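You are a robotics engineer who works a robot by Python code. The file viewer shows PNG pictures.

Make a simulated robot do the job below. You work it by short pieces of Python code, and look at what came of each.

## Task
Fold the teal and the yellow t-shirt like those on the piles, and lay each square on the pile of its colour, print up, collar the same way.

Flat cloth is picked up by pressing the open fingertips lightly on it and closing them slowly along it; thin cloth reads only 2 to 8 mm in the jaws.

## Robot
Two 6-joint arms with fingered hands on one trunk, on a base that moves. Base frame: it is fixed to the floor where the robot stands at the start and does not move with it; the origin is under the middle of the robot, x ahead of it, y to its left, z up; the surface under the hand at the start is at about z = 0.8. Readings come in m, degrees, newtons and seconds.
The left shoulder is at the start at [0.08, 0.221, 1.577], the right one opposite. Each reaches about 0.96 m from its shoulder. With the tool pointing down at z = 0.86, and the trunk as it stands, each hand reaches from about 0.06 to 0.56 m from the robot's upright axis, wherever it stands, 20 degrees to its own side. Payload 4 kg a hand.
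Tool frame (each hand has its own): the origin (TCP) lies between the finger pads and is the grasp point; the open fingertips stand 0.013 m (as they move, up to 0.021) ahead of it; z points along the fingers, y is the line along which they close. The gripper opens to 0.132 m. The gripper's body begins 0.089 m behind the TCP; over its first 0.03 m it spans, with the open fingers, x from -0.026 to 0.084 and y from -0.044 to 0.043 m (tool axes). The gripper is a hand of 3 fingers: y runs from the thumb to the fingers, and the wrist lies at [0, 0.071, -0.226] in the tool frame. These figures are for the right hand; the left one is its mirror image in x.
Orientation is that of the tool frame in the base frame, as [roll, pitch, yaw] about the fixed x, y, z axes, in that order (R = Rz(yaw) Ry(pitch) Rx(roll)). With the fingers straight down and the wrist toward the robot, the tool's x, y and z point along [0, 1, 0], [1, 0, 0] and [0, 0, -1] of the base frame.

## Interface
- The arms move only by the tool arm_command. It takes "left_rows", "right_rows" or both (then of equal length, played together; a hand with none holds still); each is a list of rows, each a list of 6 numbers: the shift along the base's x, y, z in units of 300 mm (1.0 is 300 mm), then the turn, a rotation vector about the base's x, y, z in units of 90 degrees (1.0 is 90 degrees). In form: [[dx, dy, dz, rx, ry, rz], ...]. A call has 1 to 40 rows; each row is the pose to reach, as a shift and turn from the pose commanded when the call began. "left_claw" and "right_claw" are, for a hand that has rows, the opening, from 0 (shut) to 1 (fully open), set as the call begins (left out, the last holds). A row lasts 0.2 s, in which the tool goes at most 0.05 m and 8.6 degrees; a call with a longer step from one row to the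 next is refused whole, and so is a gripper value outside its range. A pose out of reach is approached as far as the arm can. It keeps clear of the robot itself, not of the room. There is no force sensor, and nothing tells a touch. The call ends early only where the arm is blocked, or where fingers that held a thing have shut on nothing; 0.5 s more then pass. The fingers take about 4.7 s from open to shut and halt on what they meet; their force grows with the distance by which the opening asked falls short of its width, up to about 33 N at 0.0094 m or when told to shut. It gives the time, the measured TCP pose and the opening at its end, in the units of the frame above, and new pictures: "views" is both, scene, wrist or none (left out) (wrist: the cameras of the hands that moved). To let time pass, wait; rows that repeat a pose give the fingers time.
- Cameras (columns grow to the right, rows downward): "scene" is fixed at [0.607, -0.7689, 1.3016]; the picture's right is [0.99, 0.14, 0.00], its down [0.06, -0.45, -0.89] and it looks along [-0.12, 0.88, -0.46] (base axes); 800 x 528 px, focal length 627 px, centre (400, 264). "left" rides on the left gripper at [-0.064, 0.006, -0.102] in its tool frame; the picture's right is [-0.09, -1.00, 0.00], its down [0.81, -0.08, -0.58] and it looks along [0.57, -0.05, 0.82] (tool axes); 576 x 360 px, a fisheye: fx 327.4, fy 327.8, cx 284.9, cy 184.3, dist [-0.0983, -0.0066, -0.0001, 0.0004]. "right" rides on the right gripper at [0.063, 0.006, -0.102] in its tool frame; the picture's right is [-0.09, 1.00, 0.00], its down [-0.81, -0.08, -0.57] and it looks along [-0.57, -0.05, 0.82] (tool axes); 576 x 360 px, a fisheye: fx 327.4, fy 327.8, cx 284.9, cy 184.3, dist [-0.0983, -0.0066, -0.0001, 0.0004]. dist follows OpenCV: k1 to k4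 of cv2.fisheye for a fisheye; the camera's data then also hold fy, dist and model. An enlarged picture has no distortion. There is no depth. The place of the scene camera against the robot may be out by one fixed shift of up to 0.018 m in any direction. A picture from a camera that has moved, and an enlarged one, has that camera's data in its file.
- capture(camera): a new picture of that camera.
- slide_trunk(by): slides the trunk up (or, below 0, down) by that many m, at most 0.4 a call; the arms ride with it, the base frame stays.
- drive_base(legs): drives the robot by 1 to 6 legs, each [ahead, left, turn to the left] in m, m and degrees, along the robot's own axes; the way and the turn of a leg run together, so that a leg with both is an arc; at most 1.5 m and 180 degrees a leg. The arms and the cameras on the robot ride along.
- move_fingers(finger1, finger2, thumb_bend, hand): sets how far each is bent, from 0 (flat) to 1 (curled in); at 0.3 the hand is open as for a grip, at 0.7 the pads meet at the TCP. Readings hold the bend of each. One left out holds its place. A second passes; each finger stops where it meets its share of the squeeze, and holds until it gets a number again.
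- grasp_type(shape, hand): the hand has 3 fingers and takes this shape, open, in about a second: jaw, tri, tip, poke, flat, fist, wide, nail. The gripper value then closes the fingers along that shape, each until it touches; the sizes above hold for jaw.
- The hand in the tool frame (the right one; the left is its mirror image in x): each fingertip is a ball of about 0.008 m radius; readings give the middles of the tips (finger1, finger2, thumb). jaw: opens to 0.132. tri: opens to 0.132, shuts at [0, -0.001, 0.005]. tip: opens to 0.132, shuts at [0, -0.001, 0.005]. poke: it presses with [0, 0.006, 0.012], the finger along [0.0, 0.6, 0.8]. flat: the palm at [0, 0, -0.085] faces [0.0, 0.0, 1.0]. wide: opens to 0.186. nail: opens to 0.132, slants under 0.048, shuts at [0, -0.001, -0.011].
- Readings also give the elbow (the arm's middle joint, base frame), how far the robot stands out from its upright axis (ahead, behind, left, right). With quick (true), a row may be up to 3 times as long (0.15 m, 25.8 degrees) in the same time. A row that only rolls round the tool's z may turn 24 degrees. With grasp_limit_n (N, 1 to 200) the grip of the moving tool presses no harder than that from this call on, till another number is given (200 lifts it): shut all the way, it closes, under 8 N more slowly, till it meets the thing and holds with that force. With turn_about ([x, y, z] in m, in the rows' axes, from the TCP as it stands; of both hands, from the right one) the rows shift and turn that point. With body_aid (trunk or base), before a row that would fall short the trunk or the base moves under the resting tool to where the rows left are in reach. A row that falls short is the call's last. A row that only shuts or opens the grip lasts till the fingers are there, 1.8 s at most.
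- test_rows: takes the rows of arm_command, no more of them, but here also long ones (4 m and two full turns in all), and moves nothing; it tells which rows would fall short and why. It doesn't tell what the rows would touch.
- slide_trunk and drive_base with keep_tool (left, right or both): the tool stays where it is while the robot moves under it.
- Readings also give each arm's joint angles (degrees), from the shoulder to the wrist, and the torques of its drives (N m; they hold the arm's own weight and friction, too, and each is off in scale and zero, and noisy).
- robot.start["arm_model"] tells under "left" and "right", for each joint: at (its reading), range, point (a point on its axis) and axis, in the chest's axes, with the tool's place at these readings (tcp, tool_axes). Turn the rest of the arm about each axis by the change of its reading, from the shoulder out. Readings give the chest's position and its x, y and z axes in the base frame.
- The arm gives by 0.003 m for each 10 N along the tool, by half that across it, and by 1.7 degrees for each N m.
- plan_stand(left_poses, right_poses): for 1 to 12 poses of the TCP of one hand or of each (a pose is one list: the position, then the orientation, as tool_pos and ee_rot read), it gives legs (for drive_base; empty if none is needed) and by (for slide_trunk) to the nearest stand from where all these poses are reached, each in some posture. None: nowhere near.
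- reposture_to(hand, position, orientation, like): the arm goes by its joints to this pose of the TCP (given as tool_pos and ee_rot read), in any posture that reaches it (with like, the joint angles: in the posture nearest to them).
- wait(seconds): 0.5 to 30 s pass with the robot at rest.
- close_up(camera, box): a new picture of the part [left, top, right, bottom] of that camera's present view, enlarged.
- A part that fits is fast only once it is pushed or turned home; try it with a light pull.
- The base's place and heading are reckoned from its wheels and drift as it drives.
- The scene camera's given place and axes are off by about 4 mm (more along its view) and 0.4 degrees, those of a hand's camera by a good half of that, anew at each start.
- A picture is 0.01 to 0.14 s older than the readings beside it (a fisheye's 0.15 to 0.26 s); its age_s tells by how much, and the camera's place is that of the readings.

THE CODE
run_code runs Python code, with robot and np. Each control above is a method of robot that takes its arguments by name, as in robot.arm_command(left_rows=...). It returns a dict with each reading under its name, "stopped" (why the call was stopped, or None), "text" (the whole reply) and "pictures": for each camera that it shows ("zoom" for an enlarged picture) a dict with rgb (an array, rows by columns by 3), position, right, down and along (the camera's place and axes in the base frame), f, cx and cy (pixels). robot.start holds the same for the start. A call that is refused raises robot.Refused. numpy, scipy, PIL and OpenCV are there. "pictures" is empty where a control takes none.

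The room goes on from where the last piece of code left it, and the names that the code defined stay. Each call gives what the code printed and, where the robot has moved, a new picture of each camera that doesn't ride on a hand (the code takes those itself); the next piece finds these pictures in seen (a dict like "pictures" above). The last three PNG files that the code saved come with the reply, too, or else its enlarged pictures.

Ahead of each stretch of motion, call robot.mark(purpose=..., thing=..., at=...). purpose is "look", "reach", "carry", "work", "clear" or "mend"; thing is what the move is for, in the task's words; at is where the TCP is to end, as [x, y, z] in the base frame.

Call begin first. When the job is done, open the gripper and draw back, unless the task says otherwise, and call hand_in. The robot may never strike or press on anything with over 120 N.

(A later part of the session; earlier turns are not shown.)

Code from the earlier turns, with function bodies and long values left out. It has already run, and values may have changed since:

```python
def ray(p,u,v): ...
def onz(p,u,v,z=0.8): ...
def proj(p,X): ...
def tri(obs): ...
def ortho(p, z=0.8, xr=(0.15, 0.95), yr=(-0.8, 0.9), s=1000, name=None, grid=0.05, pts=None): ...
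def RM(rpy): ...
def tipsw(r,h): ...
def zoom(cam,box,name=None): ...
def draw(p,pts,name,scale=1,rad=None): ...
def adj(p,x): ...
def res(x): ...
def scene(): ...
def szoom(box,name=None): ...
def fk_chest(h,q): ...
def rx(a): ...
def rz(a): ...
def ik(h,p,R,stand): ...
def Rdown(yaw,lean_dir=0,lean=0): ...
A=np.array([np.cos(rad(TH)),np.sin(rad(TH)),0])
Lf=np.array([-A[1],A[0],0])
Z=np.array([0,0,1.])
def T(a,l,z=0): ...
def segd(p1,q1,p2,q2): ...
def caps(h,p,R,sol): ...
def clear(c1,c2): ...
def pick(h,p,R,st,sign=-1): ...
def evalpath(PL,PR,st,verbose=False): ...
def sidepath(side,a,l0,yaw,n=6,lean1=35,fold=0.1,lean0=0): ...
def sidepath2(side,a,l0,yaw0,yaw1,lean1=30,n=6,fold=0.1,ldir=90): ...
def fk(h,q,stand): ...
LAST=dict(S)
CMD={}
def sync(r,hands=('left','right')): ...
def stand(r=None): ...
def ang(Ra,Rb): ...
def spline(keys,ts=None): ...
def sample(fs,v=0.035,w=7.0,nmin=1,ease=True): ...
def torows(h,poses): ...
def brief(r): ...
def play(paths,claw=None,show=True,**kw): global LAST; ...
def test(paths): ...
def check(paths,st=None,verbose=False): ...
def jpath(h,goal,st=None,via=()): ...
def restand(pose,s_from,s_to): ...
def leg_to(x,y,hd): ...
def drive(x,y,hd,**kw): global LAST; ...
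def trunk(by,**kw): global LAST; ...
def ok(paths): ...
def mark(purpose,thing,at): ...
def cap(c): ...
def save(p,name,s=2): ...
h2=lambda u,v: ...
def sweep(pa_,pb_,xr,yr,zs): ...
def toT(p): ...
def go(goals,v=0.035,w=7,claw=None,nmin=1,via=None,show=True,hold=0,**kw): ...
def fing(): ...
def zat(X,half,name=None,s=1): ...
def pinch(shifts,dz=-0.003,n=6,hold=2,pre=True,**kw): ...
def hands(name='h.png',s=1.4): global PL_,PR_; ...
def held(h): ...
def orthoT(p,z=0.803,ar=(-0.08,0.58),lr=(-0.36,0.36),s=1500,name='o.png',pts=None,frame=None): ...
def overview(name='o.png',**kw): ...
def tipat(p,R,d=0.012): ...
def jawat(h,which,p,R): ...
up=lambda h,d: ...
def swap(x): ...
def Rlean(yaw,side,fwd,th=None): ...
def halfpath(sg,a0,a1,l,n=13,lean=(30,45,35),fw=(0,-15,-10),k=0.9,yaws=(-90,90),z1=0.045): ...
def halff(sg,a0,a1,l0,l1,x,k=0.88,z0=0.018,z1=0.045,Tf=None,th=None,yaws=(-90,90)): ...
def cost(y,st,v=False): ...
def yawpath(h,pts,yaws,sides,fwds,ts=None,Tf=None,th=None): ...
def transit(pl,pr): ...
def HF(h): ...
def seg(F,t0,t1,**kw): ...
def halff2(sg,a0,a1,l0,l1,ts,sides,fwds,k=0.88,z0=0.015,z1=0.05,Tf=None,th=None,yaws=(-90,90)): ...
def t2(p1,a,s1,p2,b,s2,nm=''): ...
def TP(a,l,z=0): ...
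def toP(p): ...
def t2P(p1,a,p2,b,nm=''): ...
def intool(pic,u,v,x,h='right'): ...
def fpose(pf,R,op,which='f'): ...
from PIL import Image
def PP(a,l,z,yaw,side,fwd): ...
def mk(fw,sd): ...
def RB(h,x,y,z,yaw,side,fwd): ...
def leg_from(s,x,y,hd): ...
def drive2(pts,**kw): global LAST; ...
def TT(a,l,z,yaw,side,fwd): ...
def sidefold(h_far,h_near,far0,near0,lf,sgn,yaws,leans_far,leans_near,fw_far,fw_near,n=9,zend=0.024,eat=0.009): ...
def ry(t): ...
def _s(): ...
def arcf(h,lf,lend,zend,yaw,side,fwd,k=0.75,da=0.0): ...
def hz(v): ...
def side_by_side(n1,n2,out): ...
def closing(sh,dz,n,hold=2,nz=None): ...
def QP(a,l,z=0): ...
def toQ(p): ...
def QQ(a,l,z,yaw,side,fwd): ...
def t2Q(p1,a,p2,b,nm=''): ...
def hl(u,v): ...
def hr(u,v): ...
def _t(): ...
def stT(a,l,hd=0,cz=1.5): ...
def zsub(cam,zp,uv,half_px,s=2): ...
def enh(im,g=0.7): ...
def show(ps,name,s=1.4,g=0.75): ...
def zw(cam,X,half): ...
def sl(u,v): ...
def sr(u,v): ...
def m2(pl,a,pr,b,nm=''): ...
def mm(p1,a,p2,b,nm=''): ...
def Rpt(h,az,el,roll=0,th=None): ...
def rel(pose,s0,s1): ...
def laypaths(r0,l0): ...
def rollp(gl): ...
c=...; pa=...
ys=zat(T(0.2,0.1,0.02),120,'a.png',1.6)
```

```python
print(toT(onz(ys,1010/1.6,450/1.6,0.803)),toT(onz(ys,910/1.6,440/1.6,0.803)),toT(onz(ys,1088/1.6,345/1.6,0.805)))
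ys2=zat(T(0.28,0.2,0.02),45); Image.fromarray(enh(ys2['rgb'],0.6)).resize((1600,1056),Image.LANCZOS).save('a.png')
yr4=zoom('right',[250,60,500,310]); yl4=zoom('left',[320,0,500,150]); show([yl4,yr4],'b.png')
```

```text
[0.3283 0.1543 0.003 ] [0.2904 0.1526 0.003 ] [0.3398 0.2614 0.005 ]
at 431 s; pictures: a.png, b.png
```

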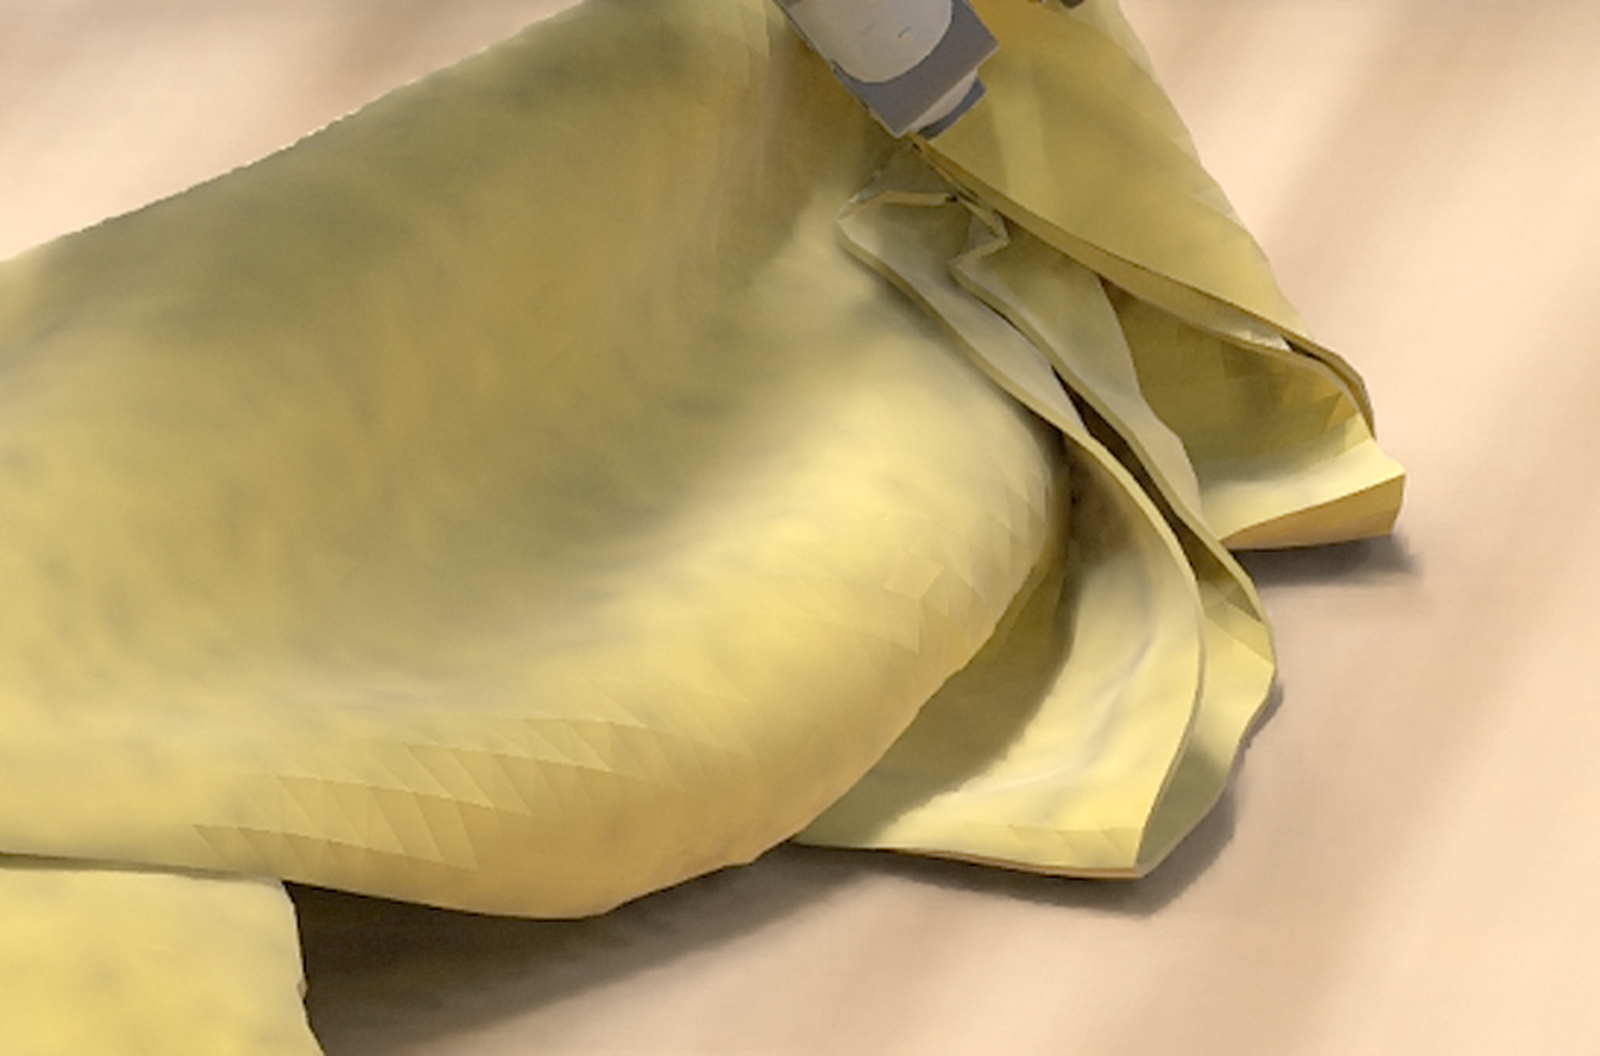

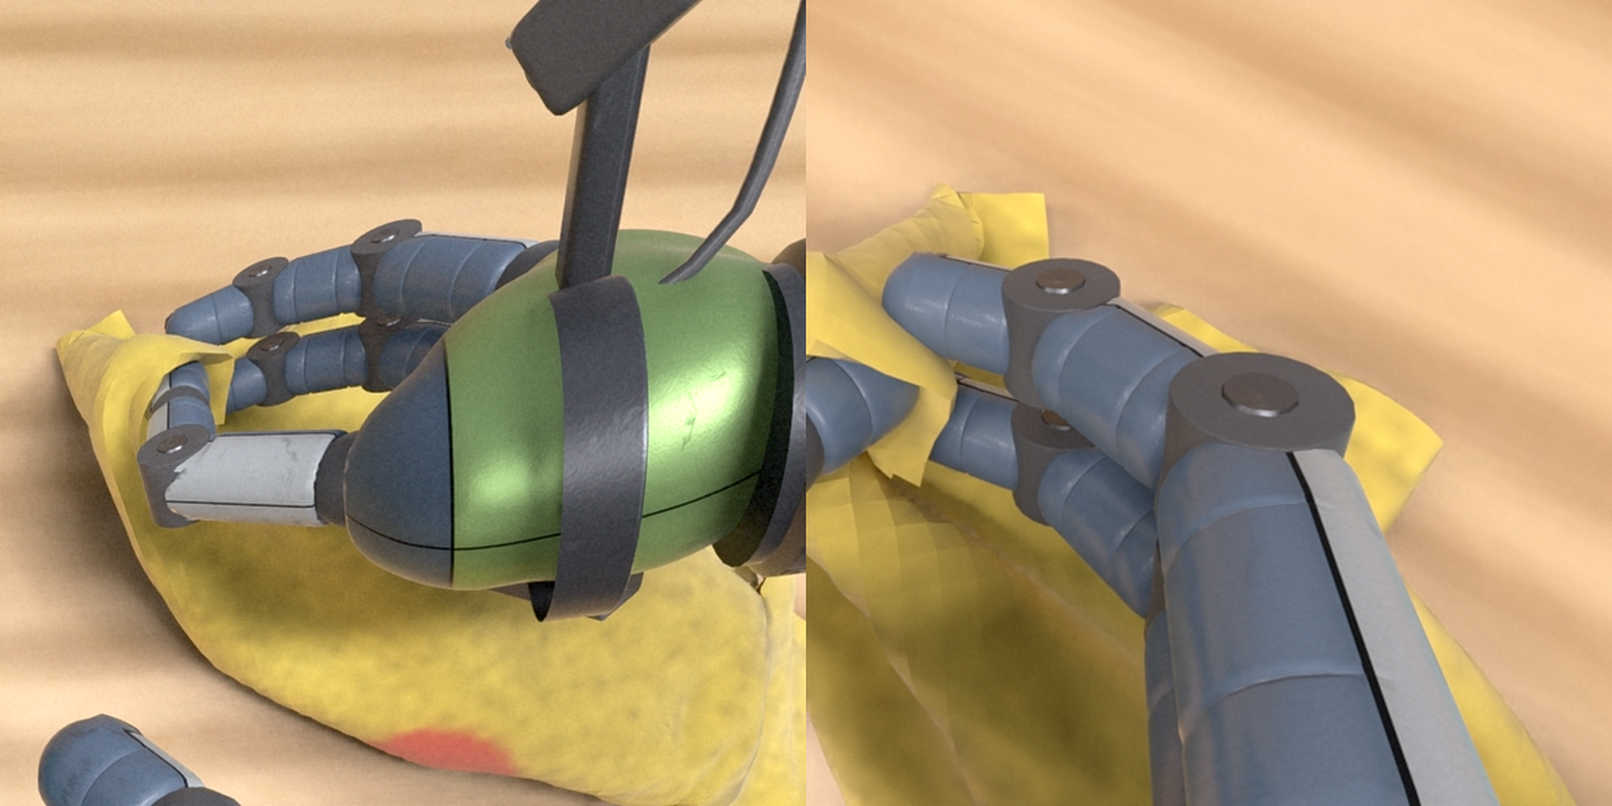

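```python
mark('clear','yellow t-shirt',T(0.24,0.06,0.17))
R1=Rpt('right',30,-54)
p1=T(0.258,0.283,0.034)
pa=sample({'right':spline([CMD['right'],(p1,R1)])},0.02,7,nmin=2)
print(check({'left':[CMD['left']]*len(pa['right']),'right':pa['right']})); assert ok(pa); play(pa,show=False)
fr=spline([(p1,R1),(p1-0.035*R1[:,2]+0.012*Z,R1),(T(0.22,0.19,0.135),Rlean(-66,-20,-30)),(T(0.23,0.06,0.17),Rlean(-78,-18,-28))],[0,0.2,0.6,1])
pa=sample({'right':fr},0.03,7); pa['right']=[(p1,R1)]*4+pa['right']
print(check({'left':[CMD['left']]*len(pa['right']),'right':pa['right']})); assert ok(pa)
play(pa,claw={'right':0.04})
hands()
ys=zat(T(0.25,0.2,0.02),80); Image.fromarray(enh(ys['rgb'],0.7)).resize((1600,1056),Image.LANCZOS).save('a.png')
```

```text
(np.float64(7.5), np.float64(0.081), np.float64(3.2))
(np.float64(7.5), np.float64(0.072), np.float64(10.0))
t 436.8 stopped None base [-0.0559, 0.441, -8.1] chest z 1.4698
  left [0.4503, 0.6488, 1.0093] [-178.0, 36.8, 162.2] w 0.0395 err mm [-0.5, -0.9, -0.7] 0.2 q [29.9, -8.7, 0.0, 121.1, 57.1, -107.7, 56.9]
  right [0.4923, 0.3094, 0.97] [-166.8, -30.9, 0.2] w 0.0403 err mm [0.1, -0.7, -0.0] 0.2 q [-4.7, 2.1, 0.0, 102.4, 55.5, -83.0, 74.6]
at 437 s; pictures: scene, h.png, a.png
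```

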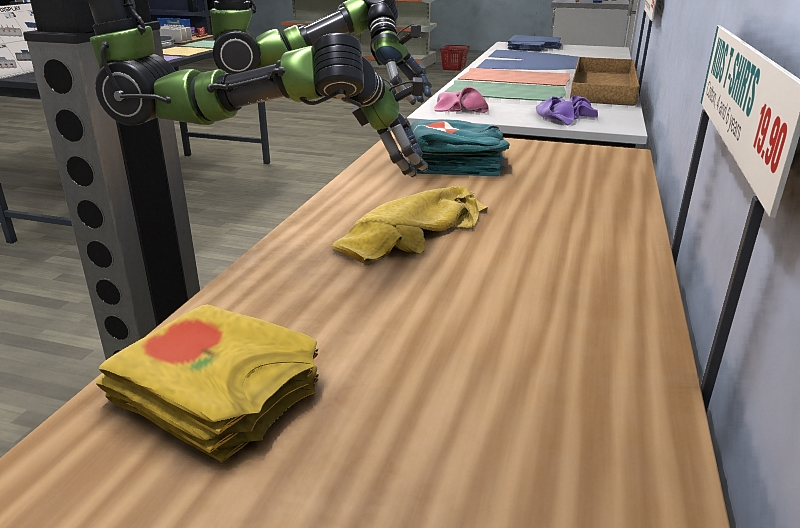

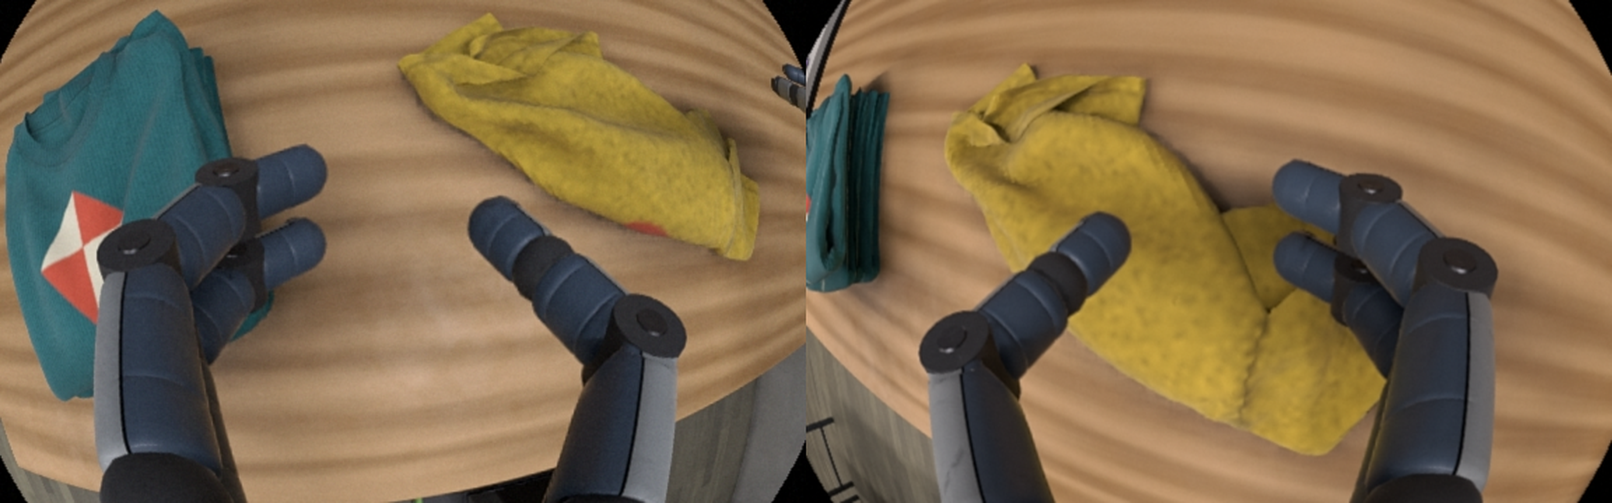

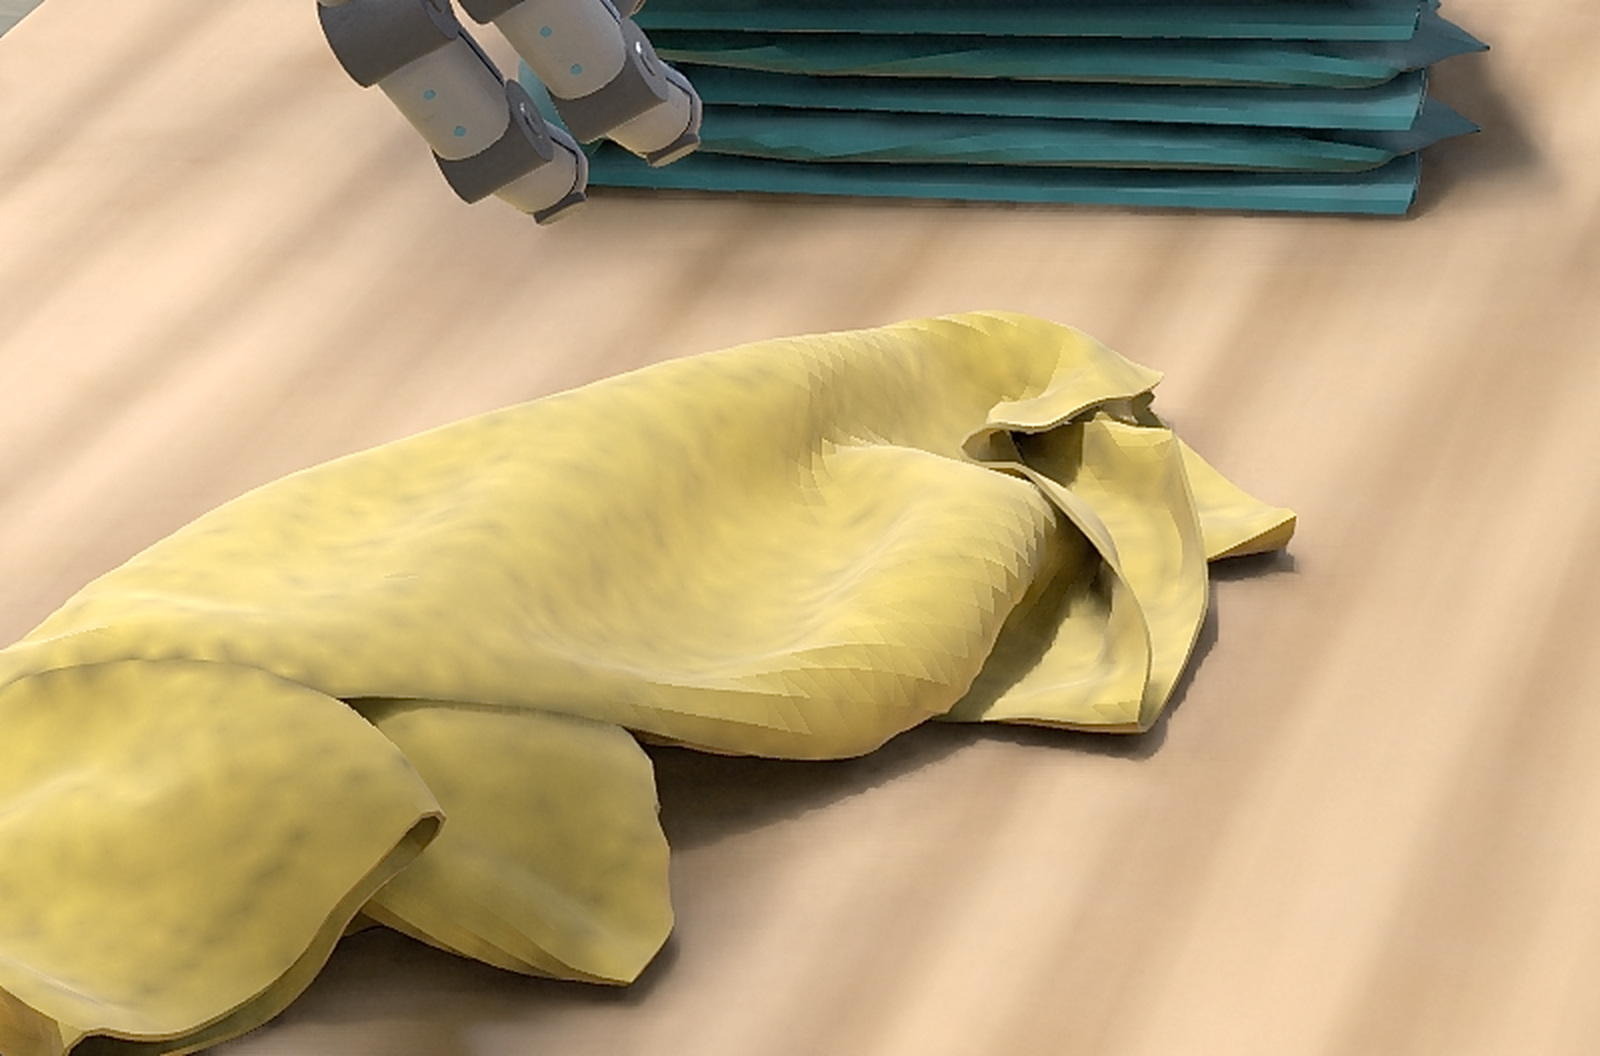

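```python
print('B',toT(onz(ys,1143/2,727/2,0.805)),'C',toT(onz(ys,1295/2,520/2,0.81)))
mark('reach','yellow t-shirt',T(0.315,0.165,0.014))
st3=stT(-0.22,0.19,0,stand()[3])
r0=rel(CMD['right'],stand(),st3); l0=rel(CMD['left'],stand(),st3)
gl=TT(0.30,0.185,0.085,80,6,-14); gr=TT(0.27,-0.03,0.14,-78,-22,-26)
pa=sample({'left':spline([l0,(T(0.27,0.33,0.17),Rlean(80,7,-24)),gl]),'right':spline([r0,gr])},0.035,7)
c=check(pa,st3); print(c); assert c[0]>3 and c[1]>0.03
drive2([st3[:3]])
pa=sample({'left':spline([CMD['left'],(T(0.27,0.33,0.17),Rlean(80,7,-24)),gl]),'right':spline([CMD['right'],gr])},0.035,7)
assert ok(pa); play(pa,claw={'left':0.032,'right':0.032})
hands()
yl5=zw('left',T(0.32,0.17,0.005),90); yr5=zw('right',T(0.32,0.19,0.005),55); show([yl5,yr5],'a.png')
ys=zat(T(0.31,0.18,0.02),50); Image.fromarray(enh(ys['rgb'],0.7)).resize((1600,1056),Image.LANCZOS).save('b.png')
```

```text
B [0.3299 0.1563 0.005 ] C [0.3428 0.263  0.01  ]
(np.float64(8.8), np.float64(0.147), np.float64(6.2))
legs [[0.111, 0.079, -0.2]]
t 439.0 stopped None base [0.0641, 0.5032, -8.0] chest z 1.4698
  left [0.5702, 0.7101, 1.01] [-178.0, 36.9, 162.1] w 0.0395 err mm [0.0, 0.0, 0.0] 0.0 q [29.9, -8.7, 0.0, 121.1, 57.1, -107.7, 56.9]
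  right [0.6116, 0.3707, 0.9705] [-166.9, -31.0, 0.2] w 0.0403 err mm [0.0, 0.0, 0.0] 0.0 q [-4.8, 2.1, 0.0, 102.4, 55.4, -82.9, 74.7]
t 442.4 stopped None base [0.0641, 0.5031, -8.0] chest z 1.4698
  left [0.5806, 0.4244, 0.8844] [-176.6, 14.8, 162.3] w 0.0327 err mm [1.1, 0.7, -0.6] 0.2 q [-18.7, 5.6, 0.0, 90.6, 41.7, -77.5, 90.7]
  right [0.52, 0.2155, 0.9389] [-162.4, -29.7, -1.0] w 0.0319 err mm [1.2, 0.2, -1.1] 0.2 q [23.9, -3.4, 0.0, 102.2, 63.5, -106.0, 57.5]
at 442 s; pictures: scene, h.png, a.png, b.png
```

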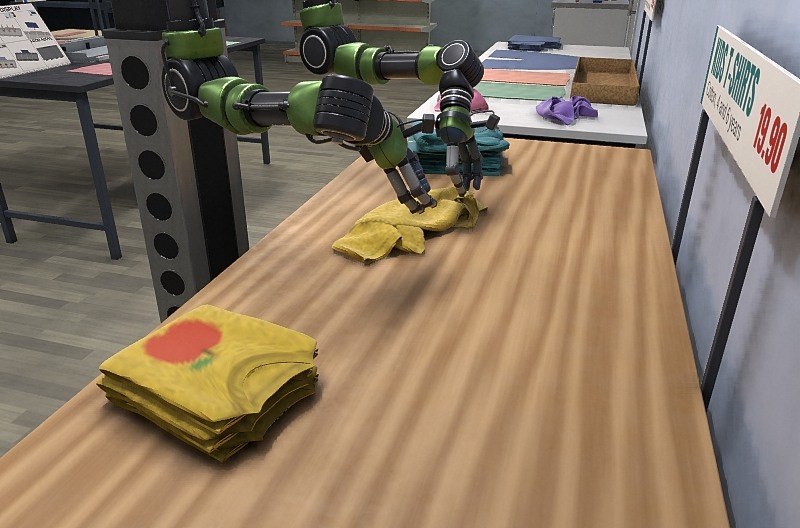

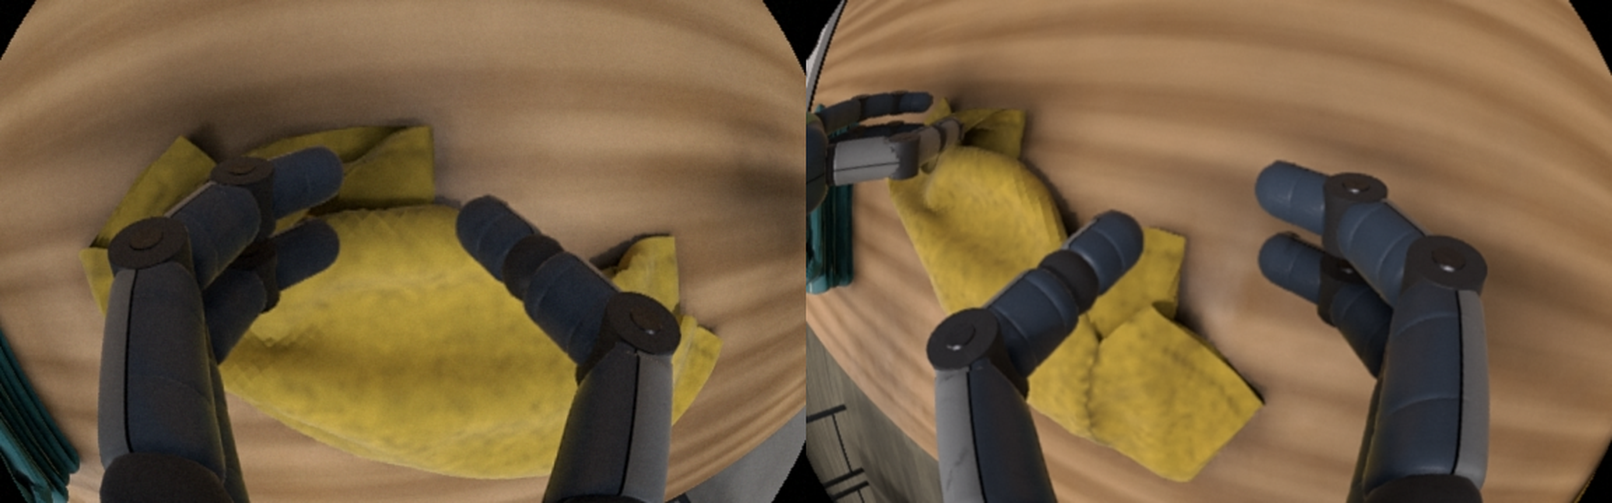

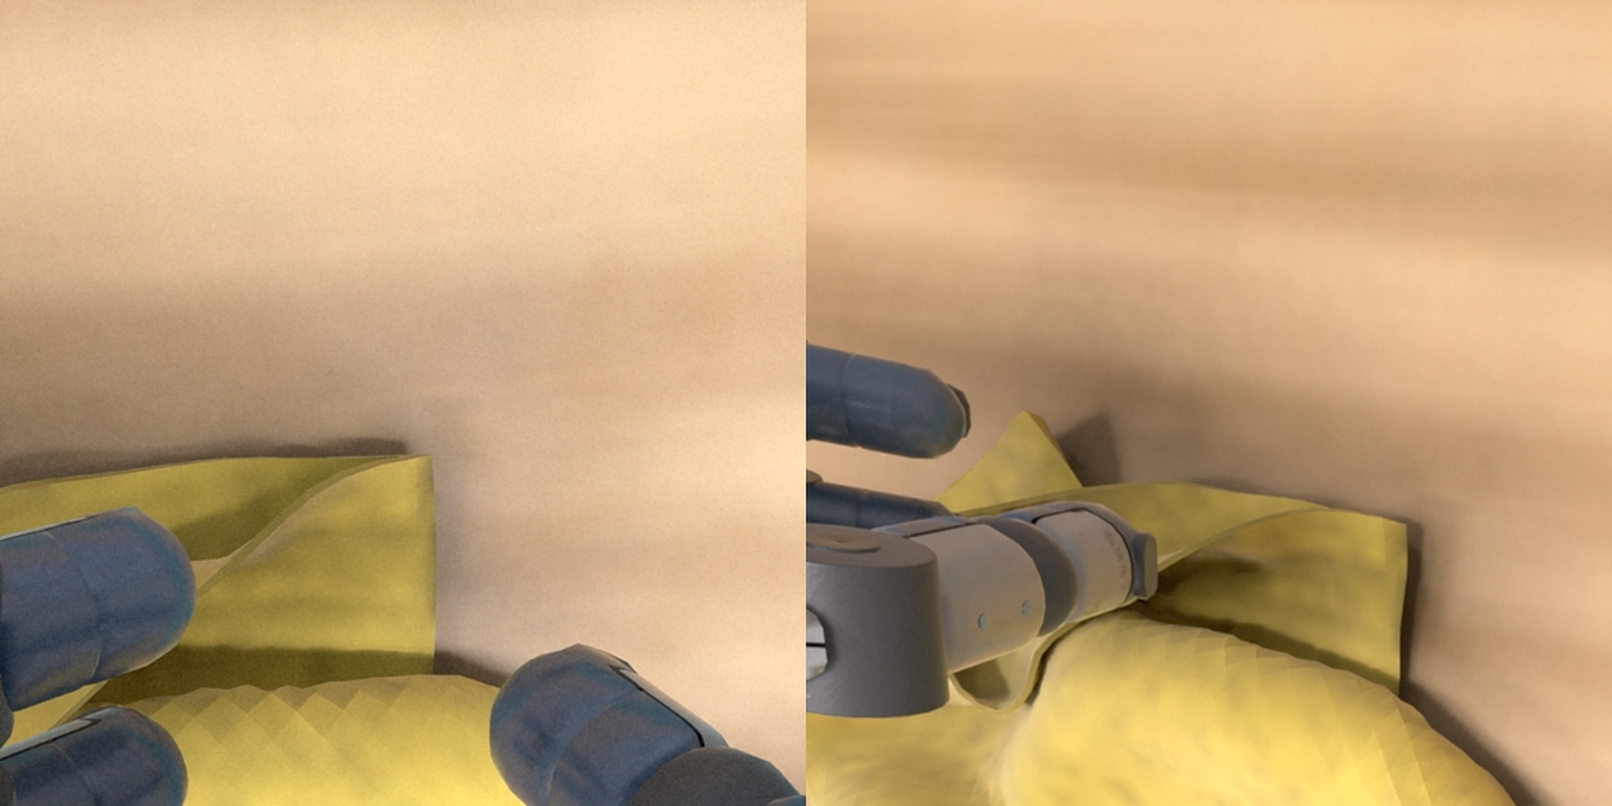

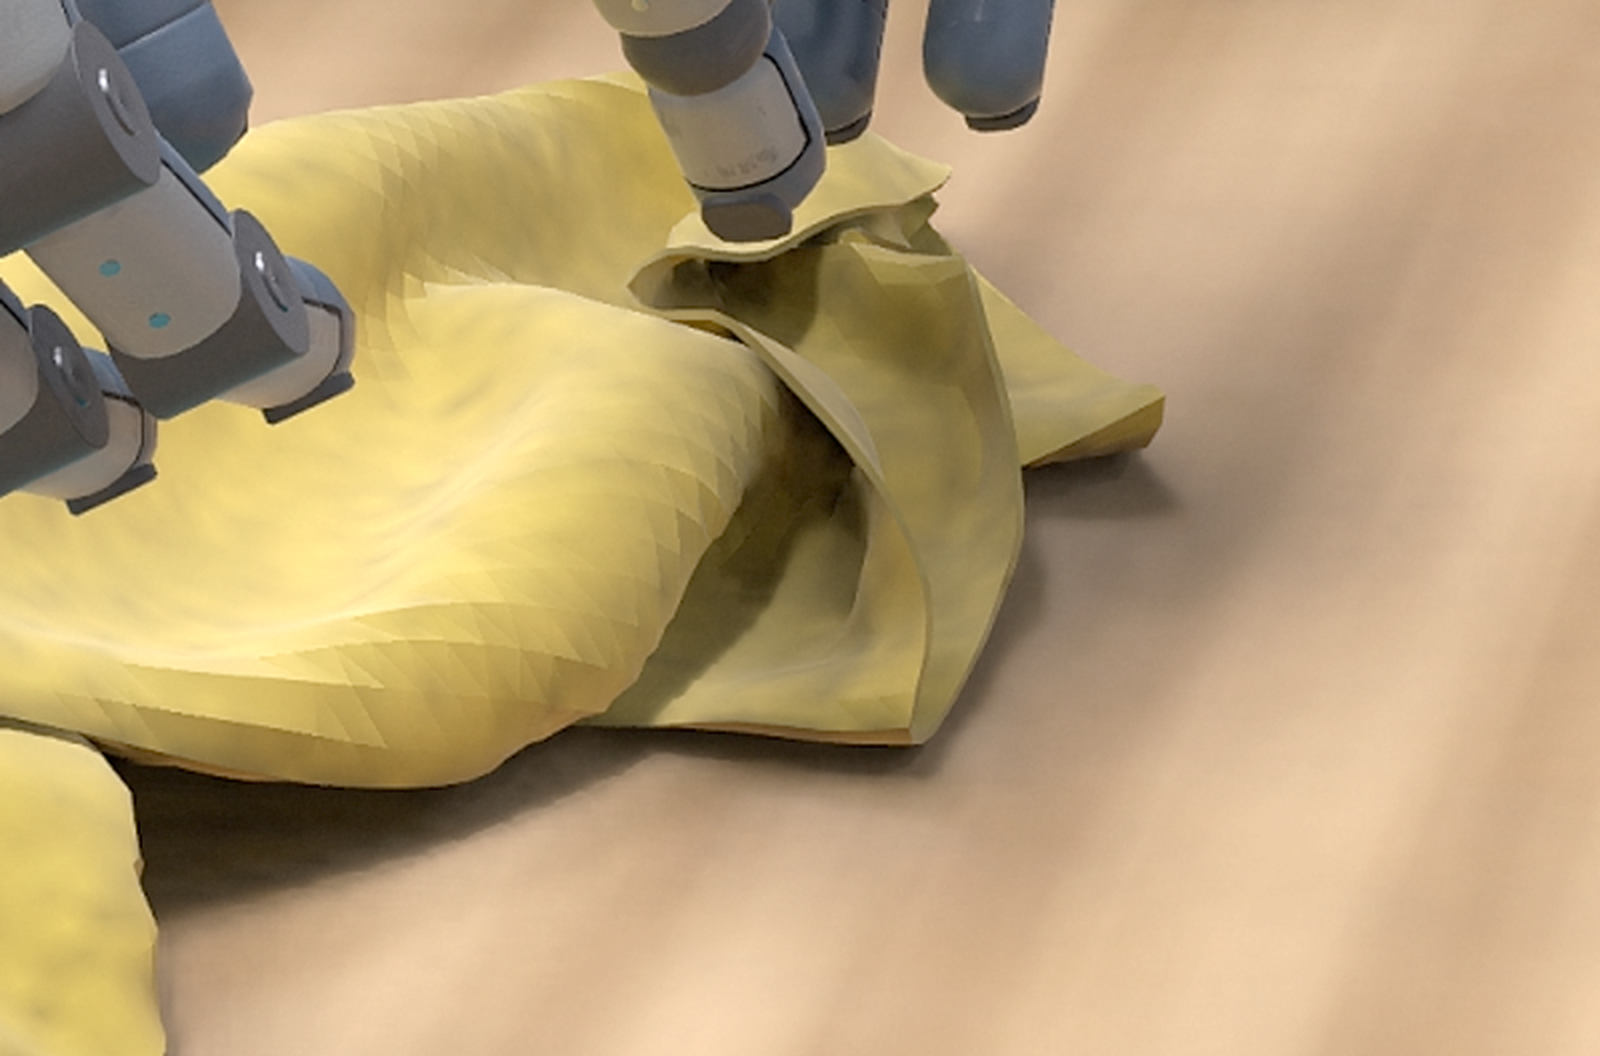

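```python
B=m2(yl5,(430,457),yr5,(1406,523),'B')
print('on z',toT(onz(yl5,*sl(430,457),0.806)),toT(onz(yl5,*sl(433,672),0.804)))
print('bulge',toT(onz(yl5,*sl(400,677),0.825)),toT(onz(yl5,*sl(250,688),0.835)))
print('hem',toT(onz(yl5,*sl(250,458),0.805)))
for yw in (70,78,85):
    print(yw,[evalpath([TT(0.315,0.168,0.0135,yw,sd,fw)],[CMD['right']],stand())[:2] for sd,fw in ((0,-3),(-3,-6),(3,-10))])
```

```text
B [0.3189 0.1636 0.0031] [0.0026 0.0026]
on z [0.3217 0.1635 0.006 ] [0.2864 0.1649 0.004 ]
bulge [0.2917 0.1728 0.025 ] [0.2952 0.1954 0.035 ]
hem [0.3241 0.1917 0.005 ]
70 [(np.float64(8.8), np.float64(0.112)), (np.float64(8.8), np.float64(0.104)), (np.float64(8.8), np.float64(0.116))]
78 [(np.float64(8.8), np.float64(0.112)), (np.float64(8.8), np.float64(0.104)), (np.float64(8.8), np.float64(0.116))]
85 [(np.float64(8.8), np.float64(0.112)), (np.float64(8.8), np.float64(0.104)), (np.float64(8.8), np.float64(0.116))]
at 442 s; pictures: none, as the robot has not moved
```

```python
RB=Rlean(76,-3,-2)
g=fpose(T(0.300,0.153,0.0085),RB,0.030,'t'); print(toT(g[0]))
pre=(g[0]+0.011*A+0.02*Z,RB)
go({'left':g},via={'left':[pre]},v=0.02,claw={'left':0.030})
print([toT(x) for x in tipsw(LAST,'left')])
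yl5=zw('left',T(0.31,0.175,0.005),110); yr5=zw('right',T(0.31,0.18,0.005),45); show([yl5,yr5],'a.png')
```

```text
[0.3056 0.176  0.0139]
t 444.0 stopped None base [0.0641, 0.5032, -8.0] chest z 1.4699
  left [0.5852, 0.4143, 0.8155] [176.6, 1.2, 157.6] w 0.0308 err mm [1.4, 0.3, 1.6] 0.1 q [-21.5, 18.1, 0.0, 64.8, 36.8, -79.0, 90.9]
  right [0.5195, 0.2158, 0.9392] [-162.4, -29.7, -1.0] w 0.0319 err mm [0.7, 0.5, -0.8] 0.2 q [23.9, -3.5, 0.0, 102.3, 63.5, -106.0, 57.5]
[array([0.3239, 0.1959, 0.0121]), array([0.3009, 0.2026, 0.0116]), array([0.3018, 0.155 , 0.0108])]
at 444 s; pictures: scene, a.png
```

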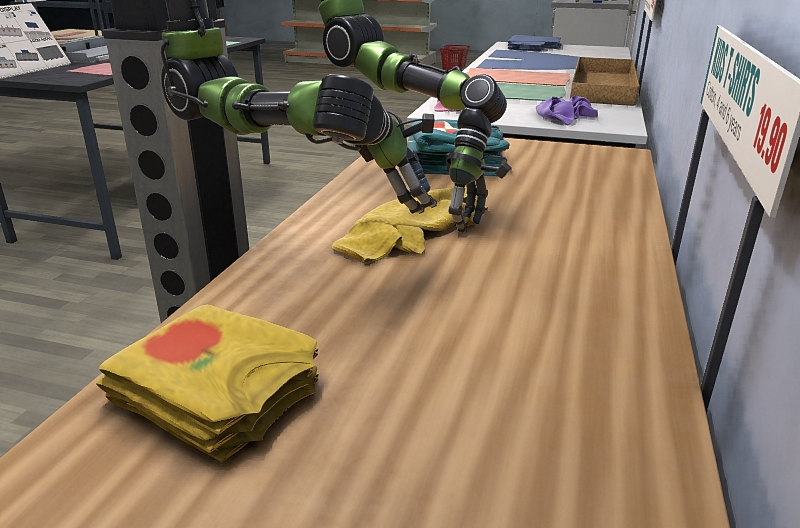

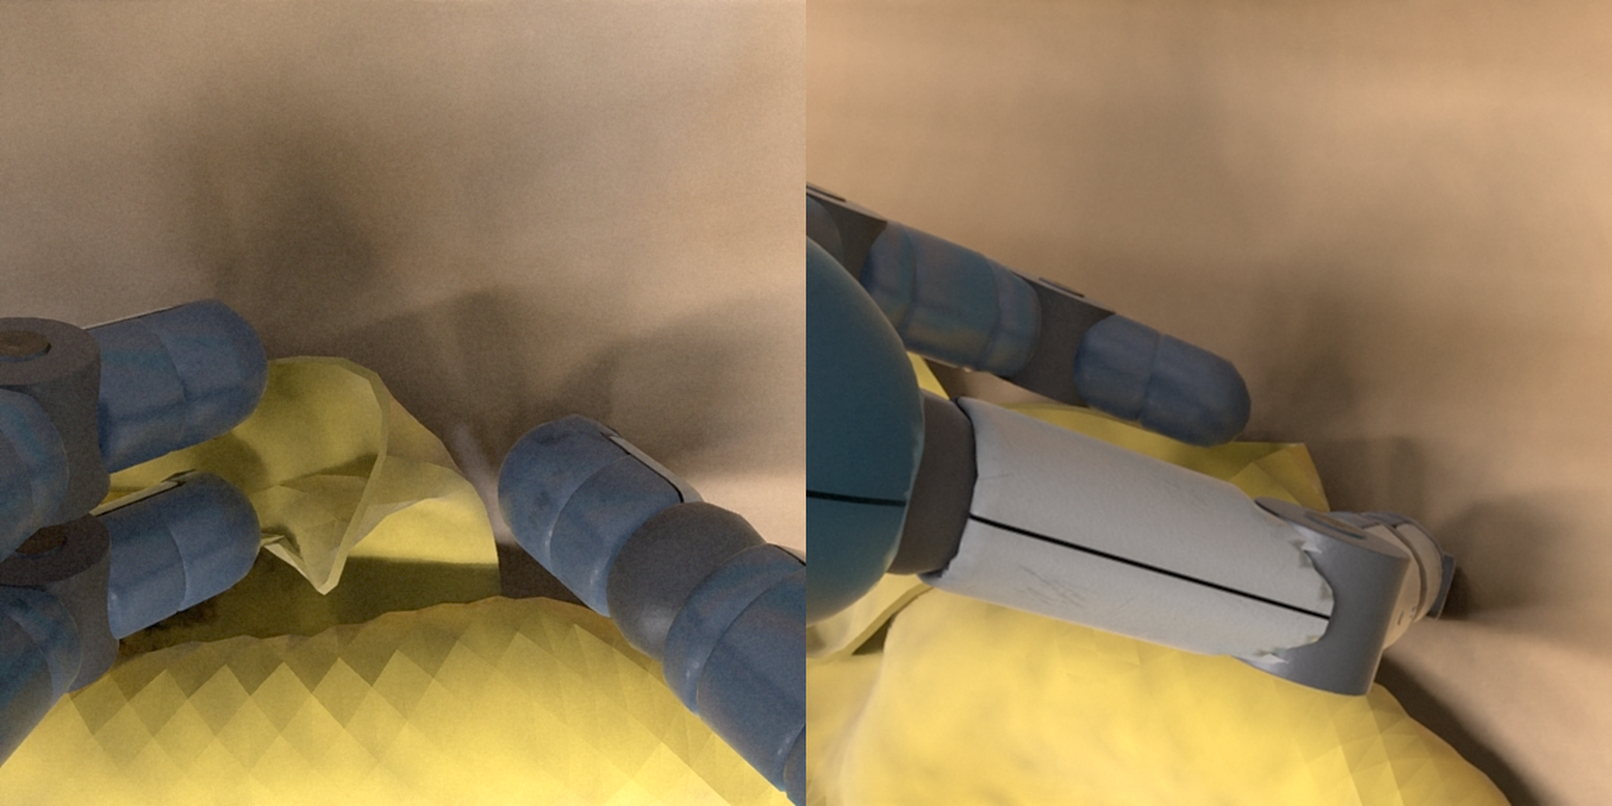

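```python
closing({'left':0.012*hz(RB[:,1])-0.006*A},-0.001,7,hold=2,nz=2)
print(held('left'))
mark('work','yellow t-shirt',T(0.29,0.36,0.14))
p0=CMD['left'][0]
go({'left':(p0+0.05*Z+0.012*Lf,Rlean(76,3,-10))},v=0.02)
print(held('left'))
yl5=zw('left',CMD['left'][0],110); yr5=zw('right',CMD['left'][0]-0.02*Z,55); show([yl5,yr5],'a.png')
```

```text
t 447.1 stopped None base [0.0641, 0.5032, -8.0] chest z 1.4698
  left [0.5845, 0.4258, 0.8151] [176.4, 1.1, 157.6] w 0.0 err mm [2.1, -0.2, 2.2] 0.2 q [-20.4, 17.0, 0.0, 66.4, 36.7, -80.1, 90.3]
  right [0.5197, 0.2158, 0.9392] [-162.4, -29.7, -1.0] w 0.0319 err mm [0.9, 0.5, -0.8] 0.2 q [23.9, -3.4, 0.0, 102.3, 63.5, -106.0, 57.5]
0.0058
t 448.6 stopped None base [0.0641, 0.5031, -8.0] chest z 1.4698
  left [0.5853, 0.4387, 0.8626] [-179.7, 10.2, 158.0] w 0.0 err mm [1.2, 0.8, -0.3] 0.4 q [-17.5, 8.9, 0.0, 84.1, 40.0, -82.1, 88.0]
  right [0.5199, 0.2158, 0.9391] [-162.4, -29.7, -1.0] w 0.0319 err mm [1.1, 0.5, -0.9] 0.2 q [23.9, -3.4, 0.0, 102.3, 63.5, -106.0, 57.5]
0.0047
at 449 s; pictures: scene, a.png
```

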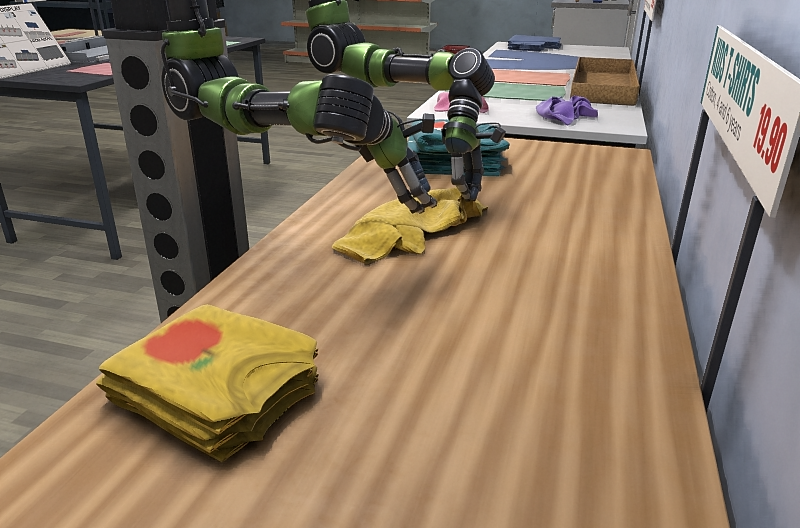

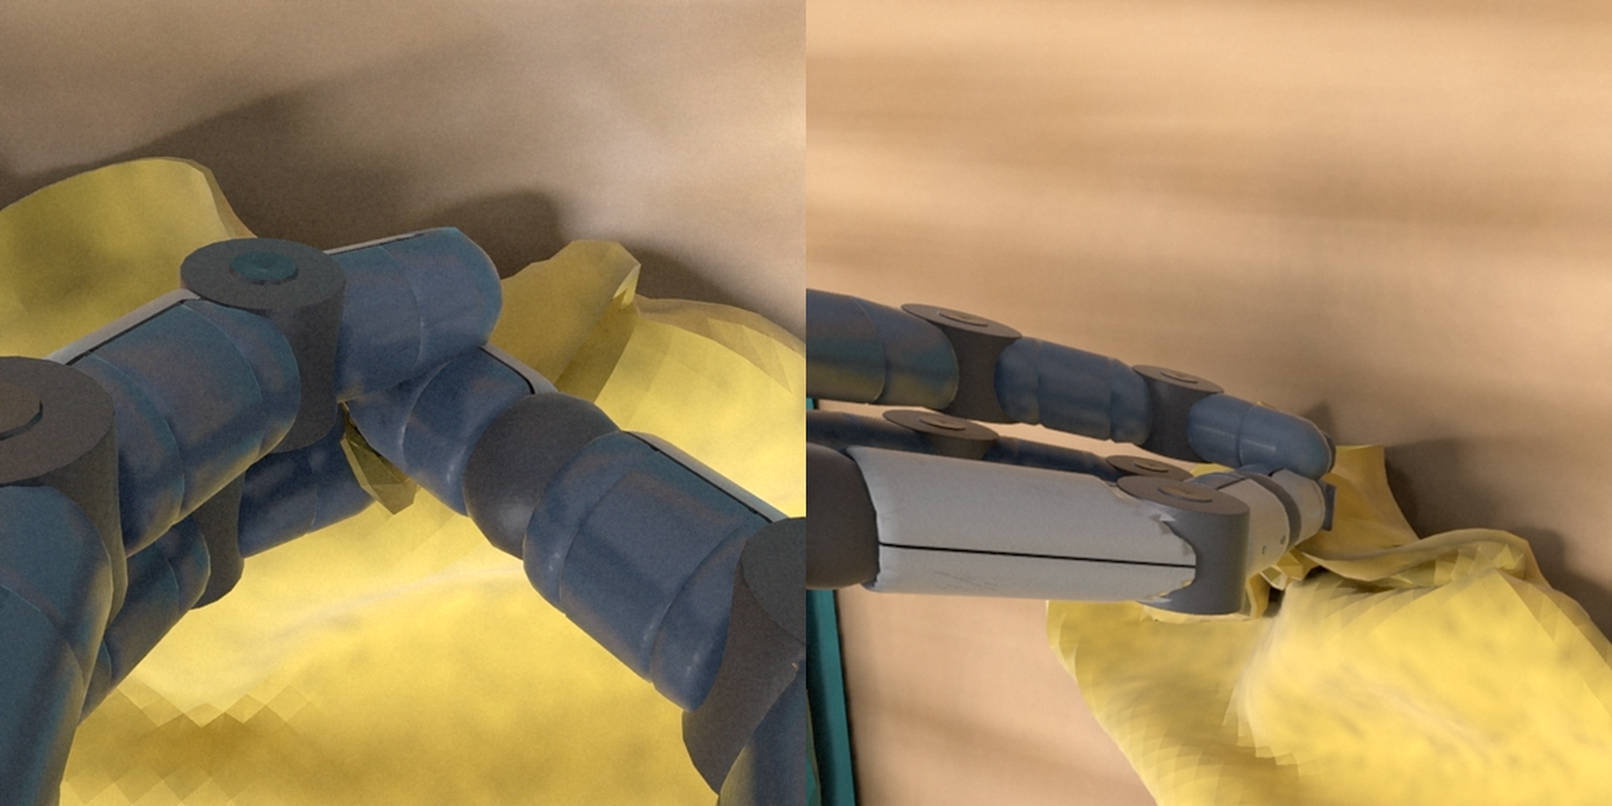

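```python
ys=zat(T(0.30,0.19,0.035),45); Image.fromarray(enh(ys['rgb'],0.6)).resize((1600,1056),Image.LANCZOS).save('b.png')
```

```text
at 449 s; pictures: b.png
```

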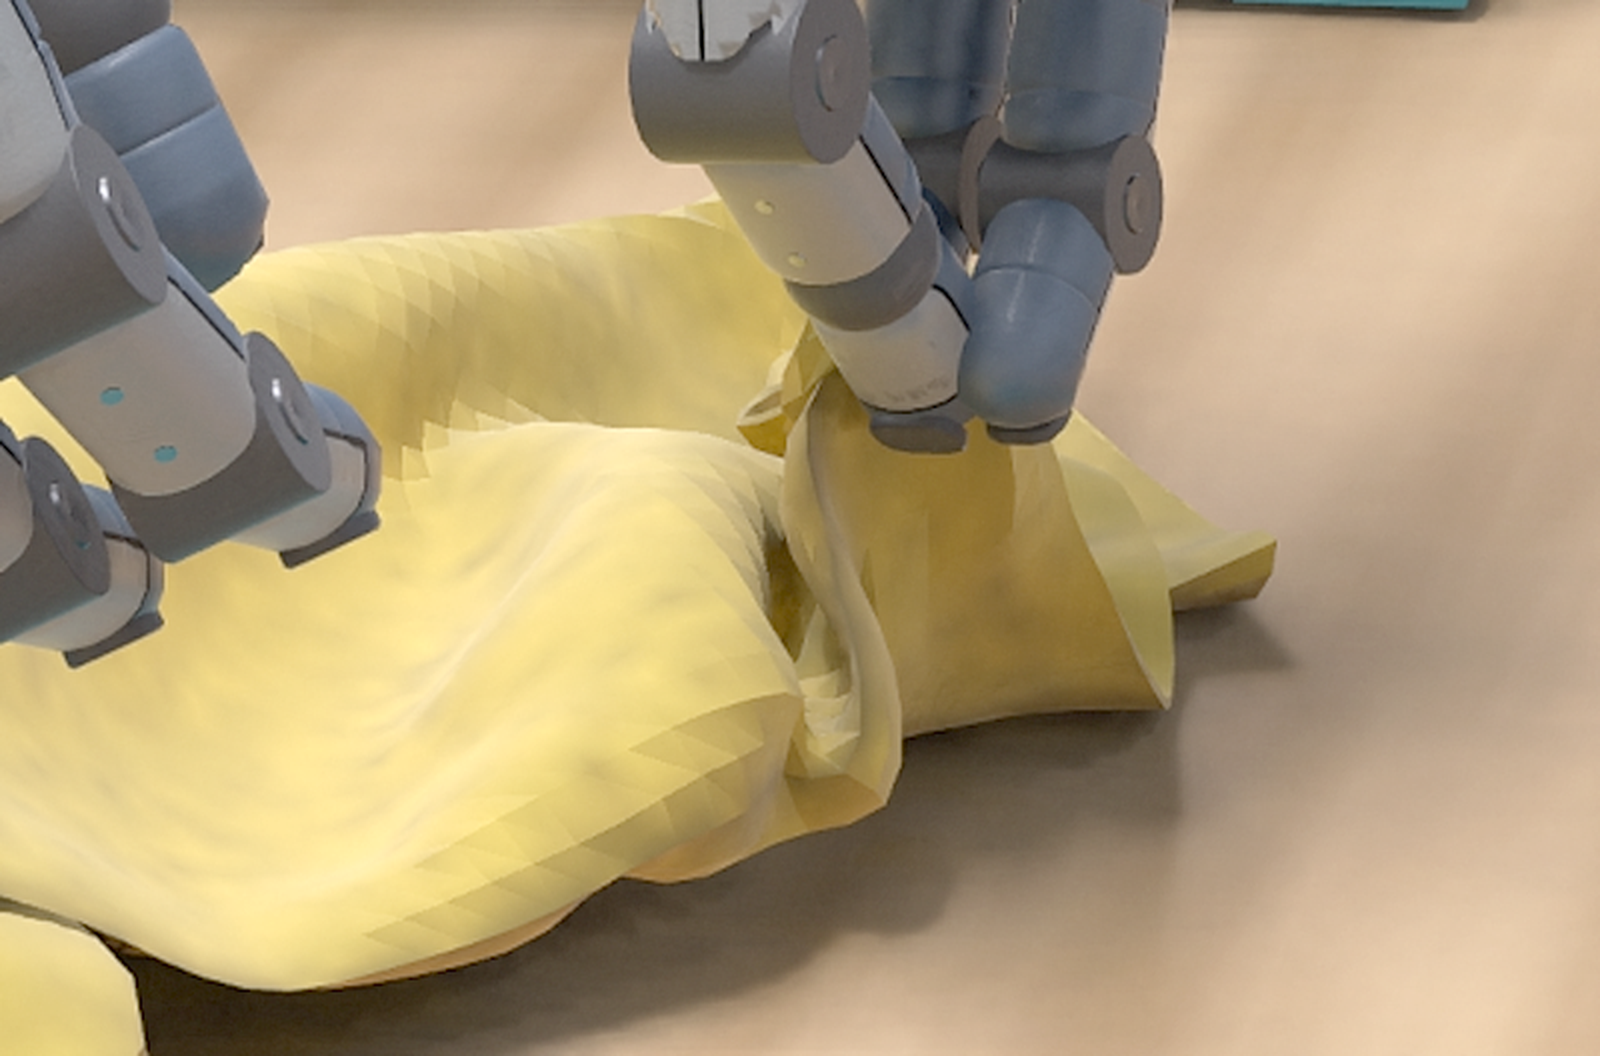

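```python
print([toT(QP(a,l,0)) for a in (0,0.22) for l in (-0.1,0.1)])
fl=spline([CMD['left'],TT(0.275,0.25,0.125,78,8,-14),TT(0.235,0.32,0.145,80,8,-18),TT(0.195,0.37,0.125,82,6,-20)])
fr=spline([CMD['right'],TT(0.285,0.10,0.14,-78,-18,-22)])
pa=sample({'left':fl,'right':fr},0.025,7); c=check(pa); print(c); assert c[0]>3 and c[1]>0.03 and ok(pa)
play(pa); print(held('left'))
hands()
ys=zat(T(0.25,0.24,0.03),80); Image.fromarray(enh(ys['rgb'],0.7)).resize((1600,1056),Image.LANCZOS).save('a.png')
```

```text
[array([0.1104, 0.4514, 0.    ]), array([0.0552, 0.6436, 0.    ]), array([0.3218, 0.512 , 0.    ]), array([0.2667, 0.7043, 0.    ])]
(np.float64(9.6), np.float64(0.154), np.float64(5.8))
t 451.5 stopped None base [0.0641, 0.5031, -8.0] chest z 1.4698
  left [0.5033, 0.6232, 0.9246] [-176.7, 20.6, 164.3] w 0.0 err mm [1.0, 1.3, -0.4] 0.0 q [11.1, -16.4, 0.0, 118.2, 47.5, -96.7, 71.1]
  right [0.5536, 0.3434, 0.9395] [-166.1, -25.1, 0.5] w 0.0319 err mm [1.2, 1.6, -0.5] 0.1 q [0.6, -3.7, 0.0, 104.9, 57.0, -89.3, 73.6]
0.0047
at 452 s; pictures: scene, h.png, a.png
```

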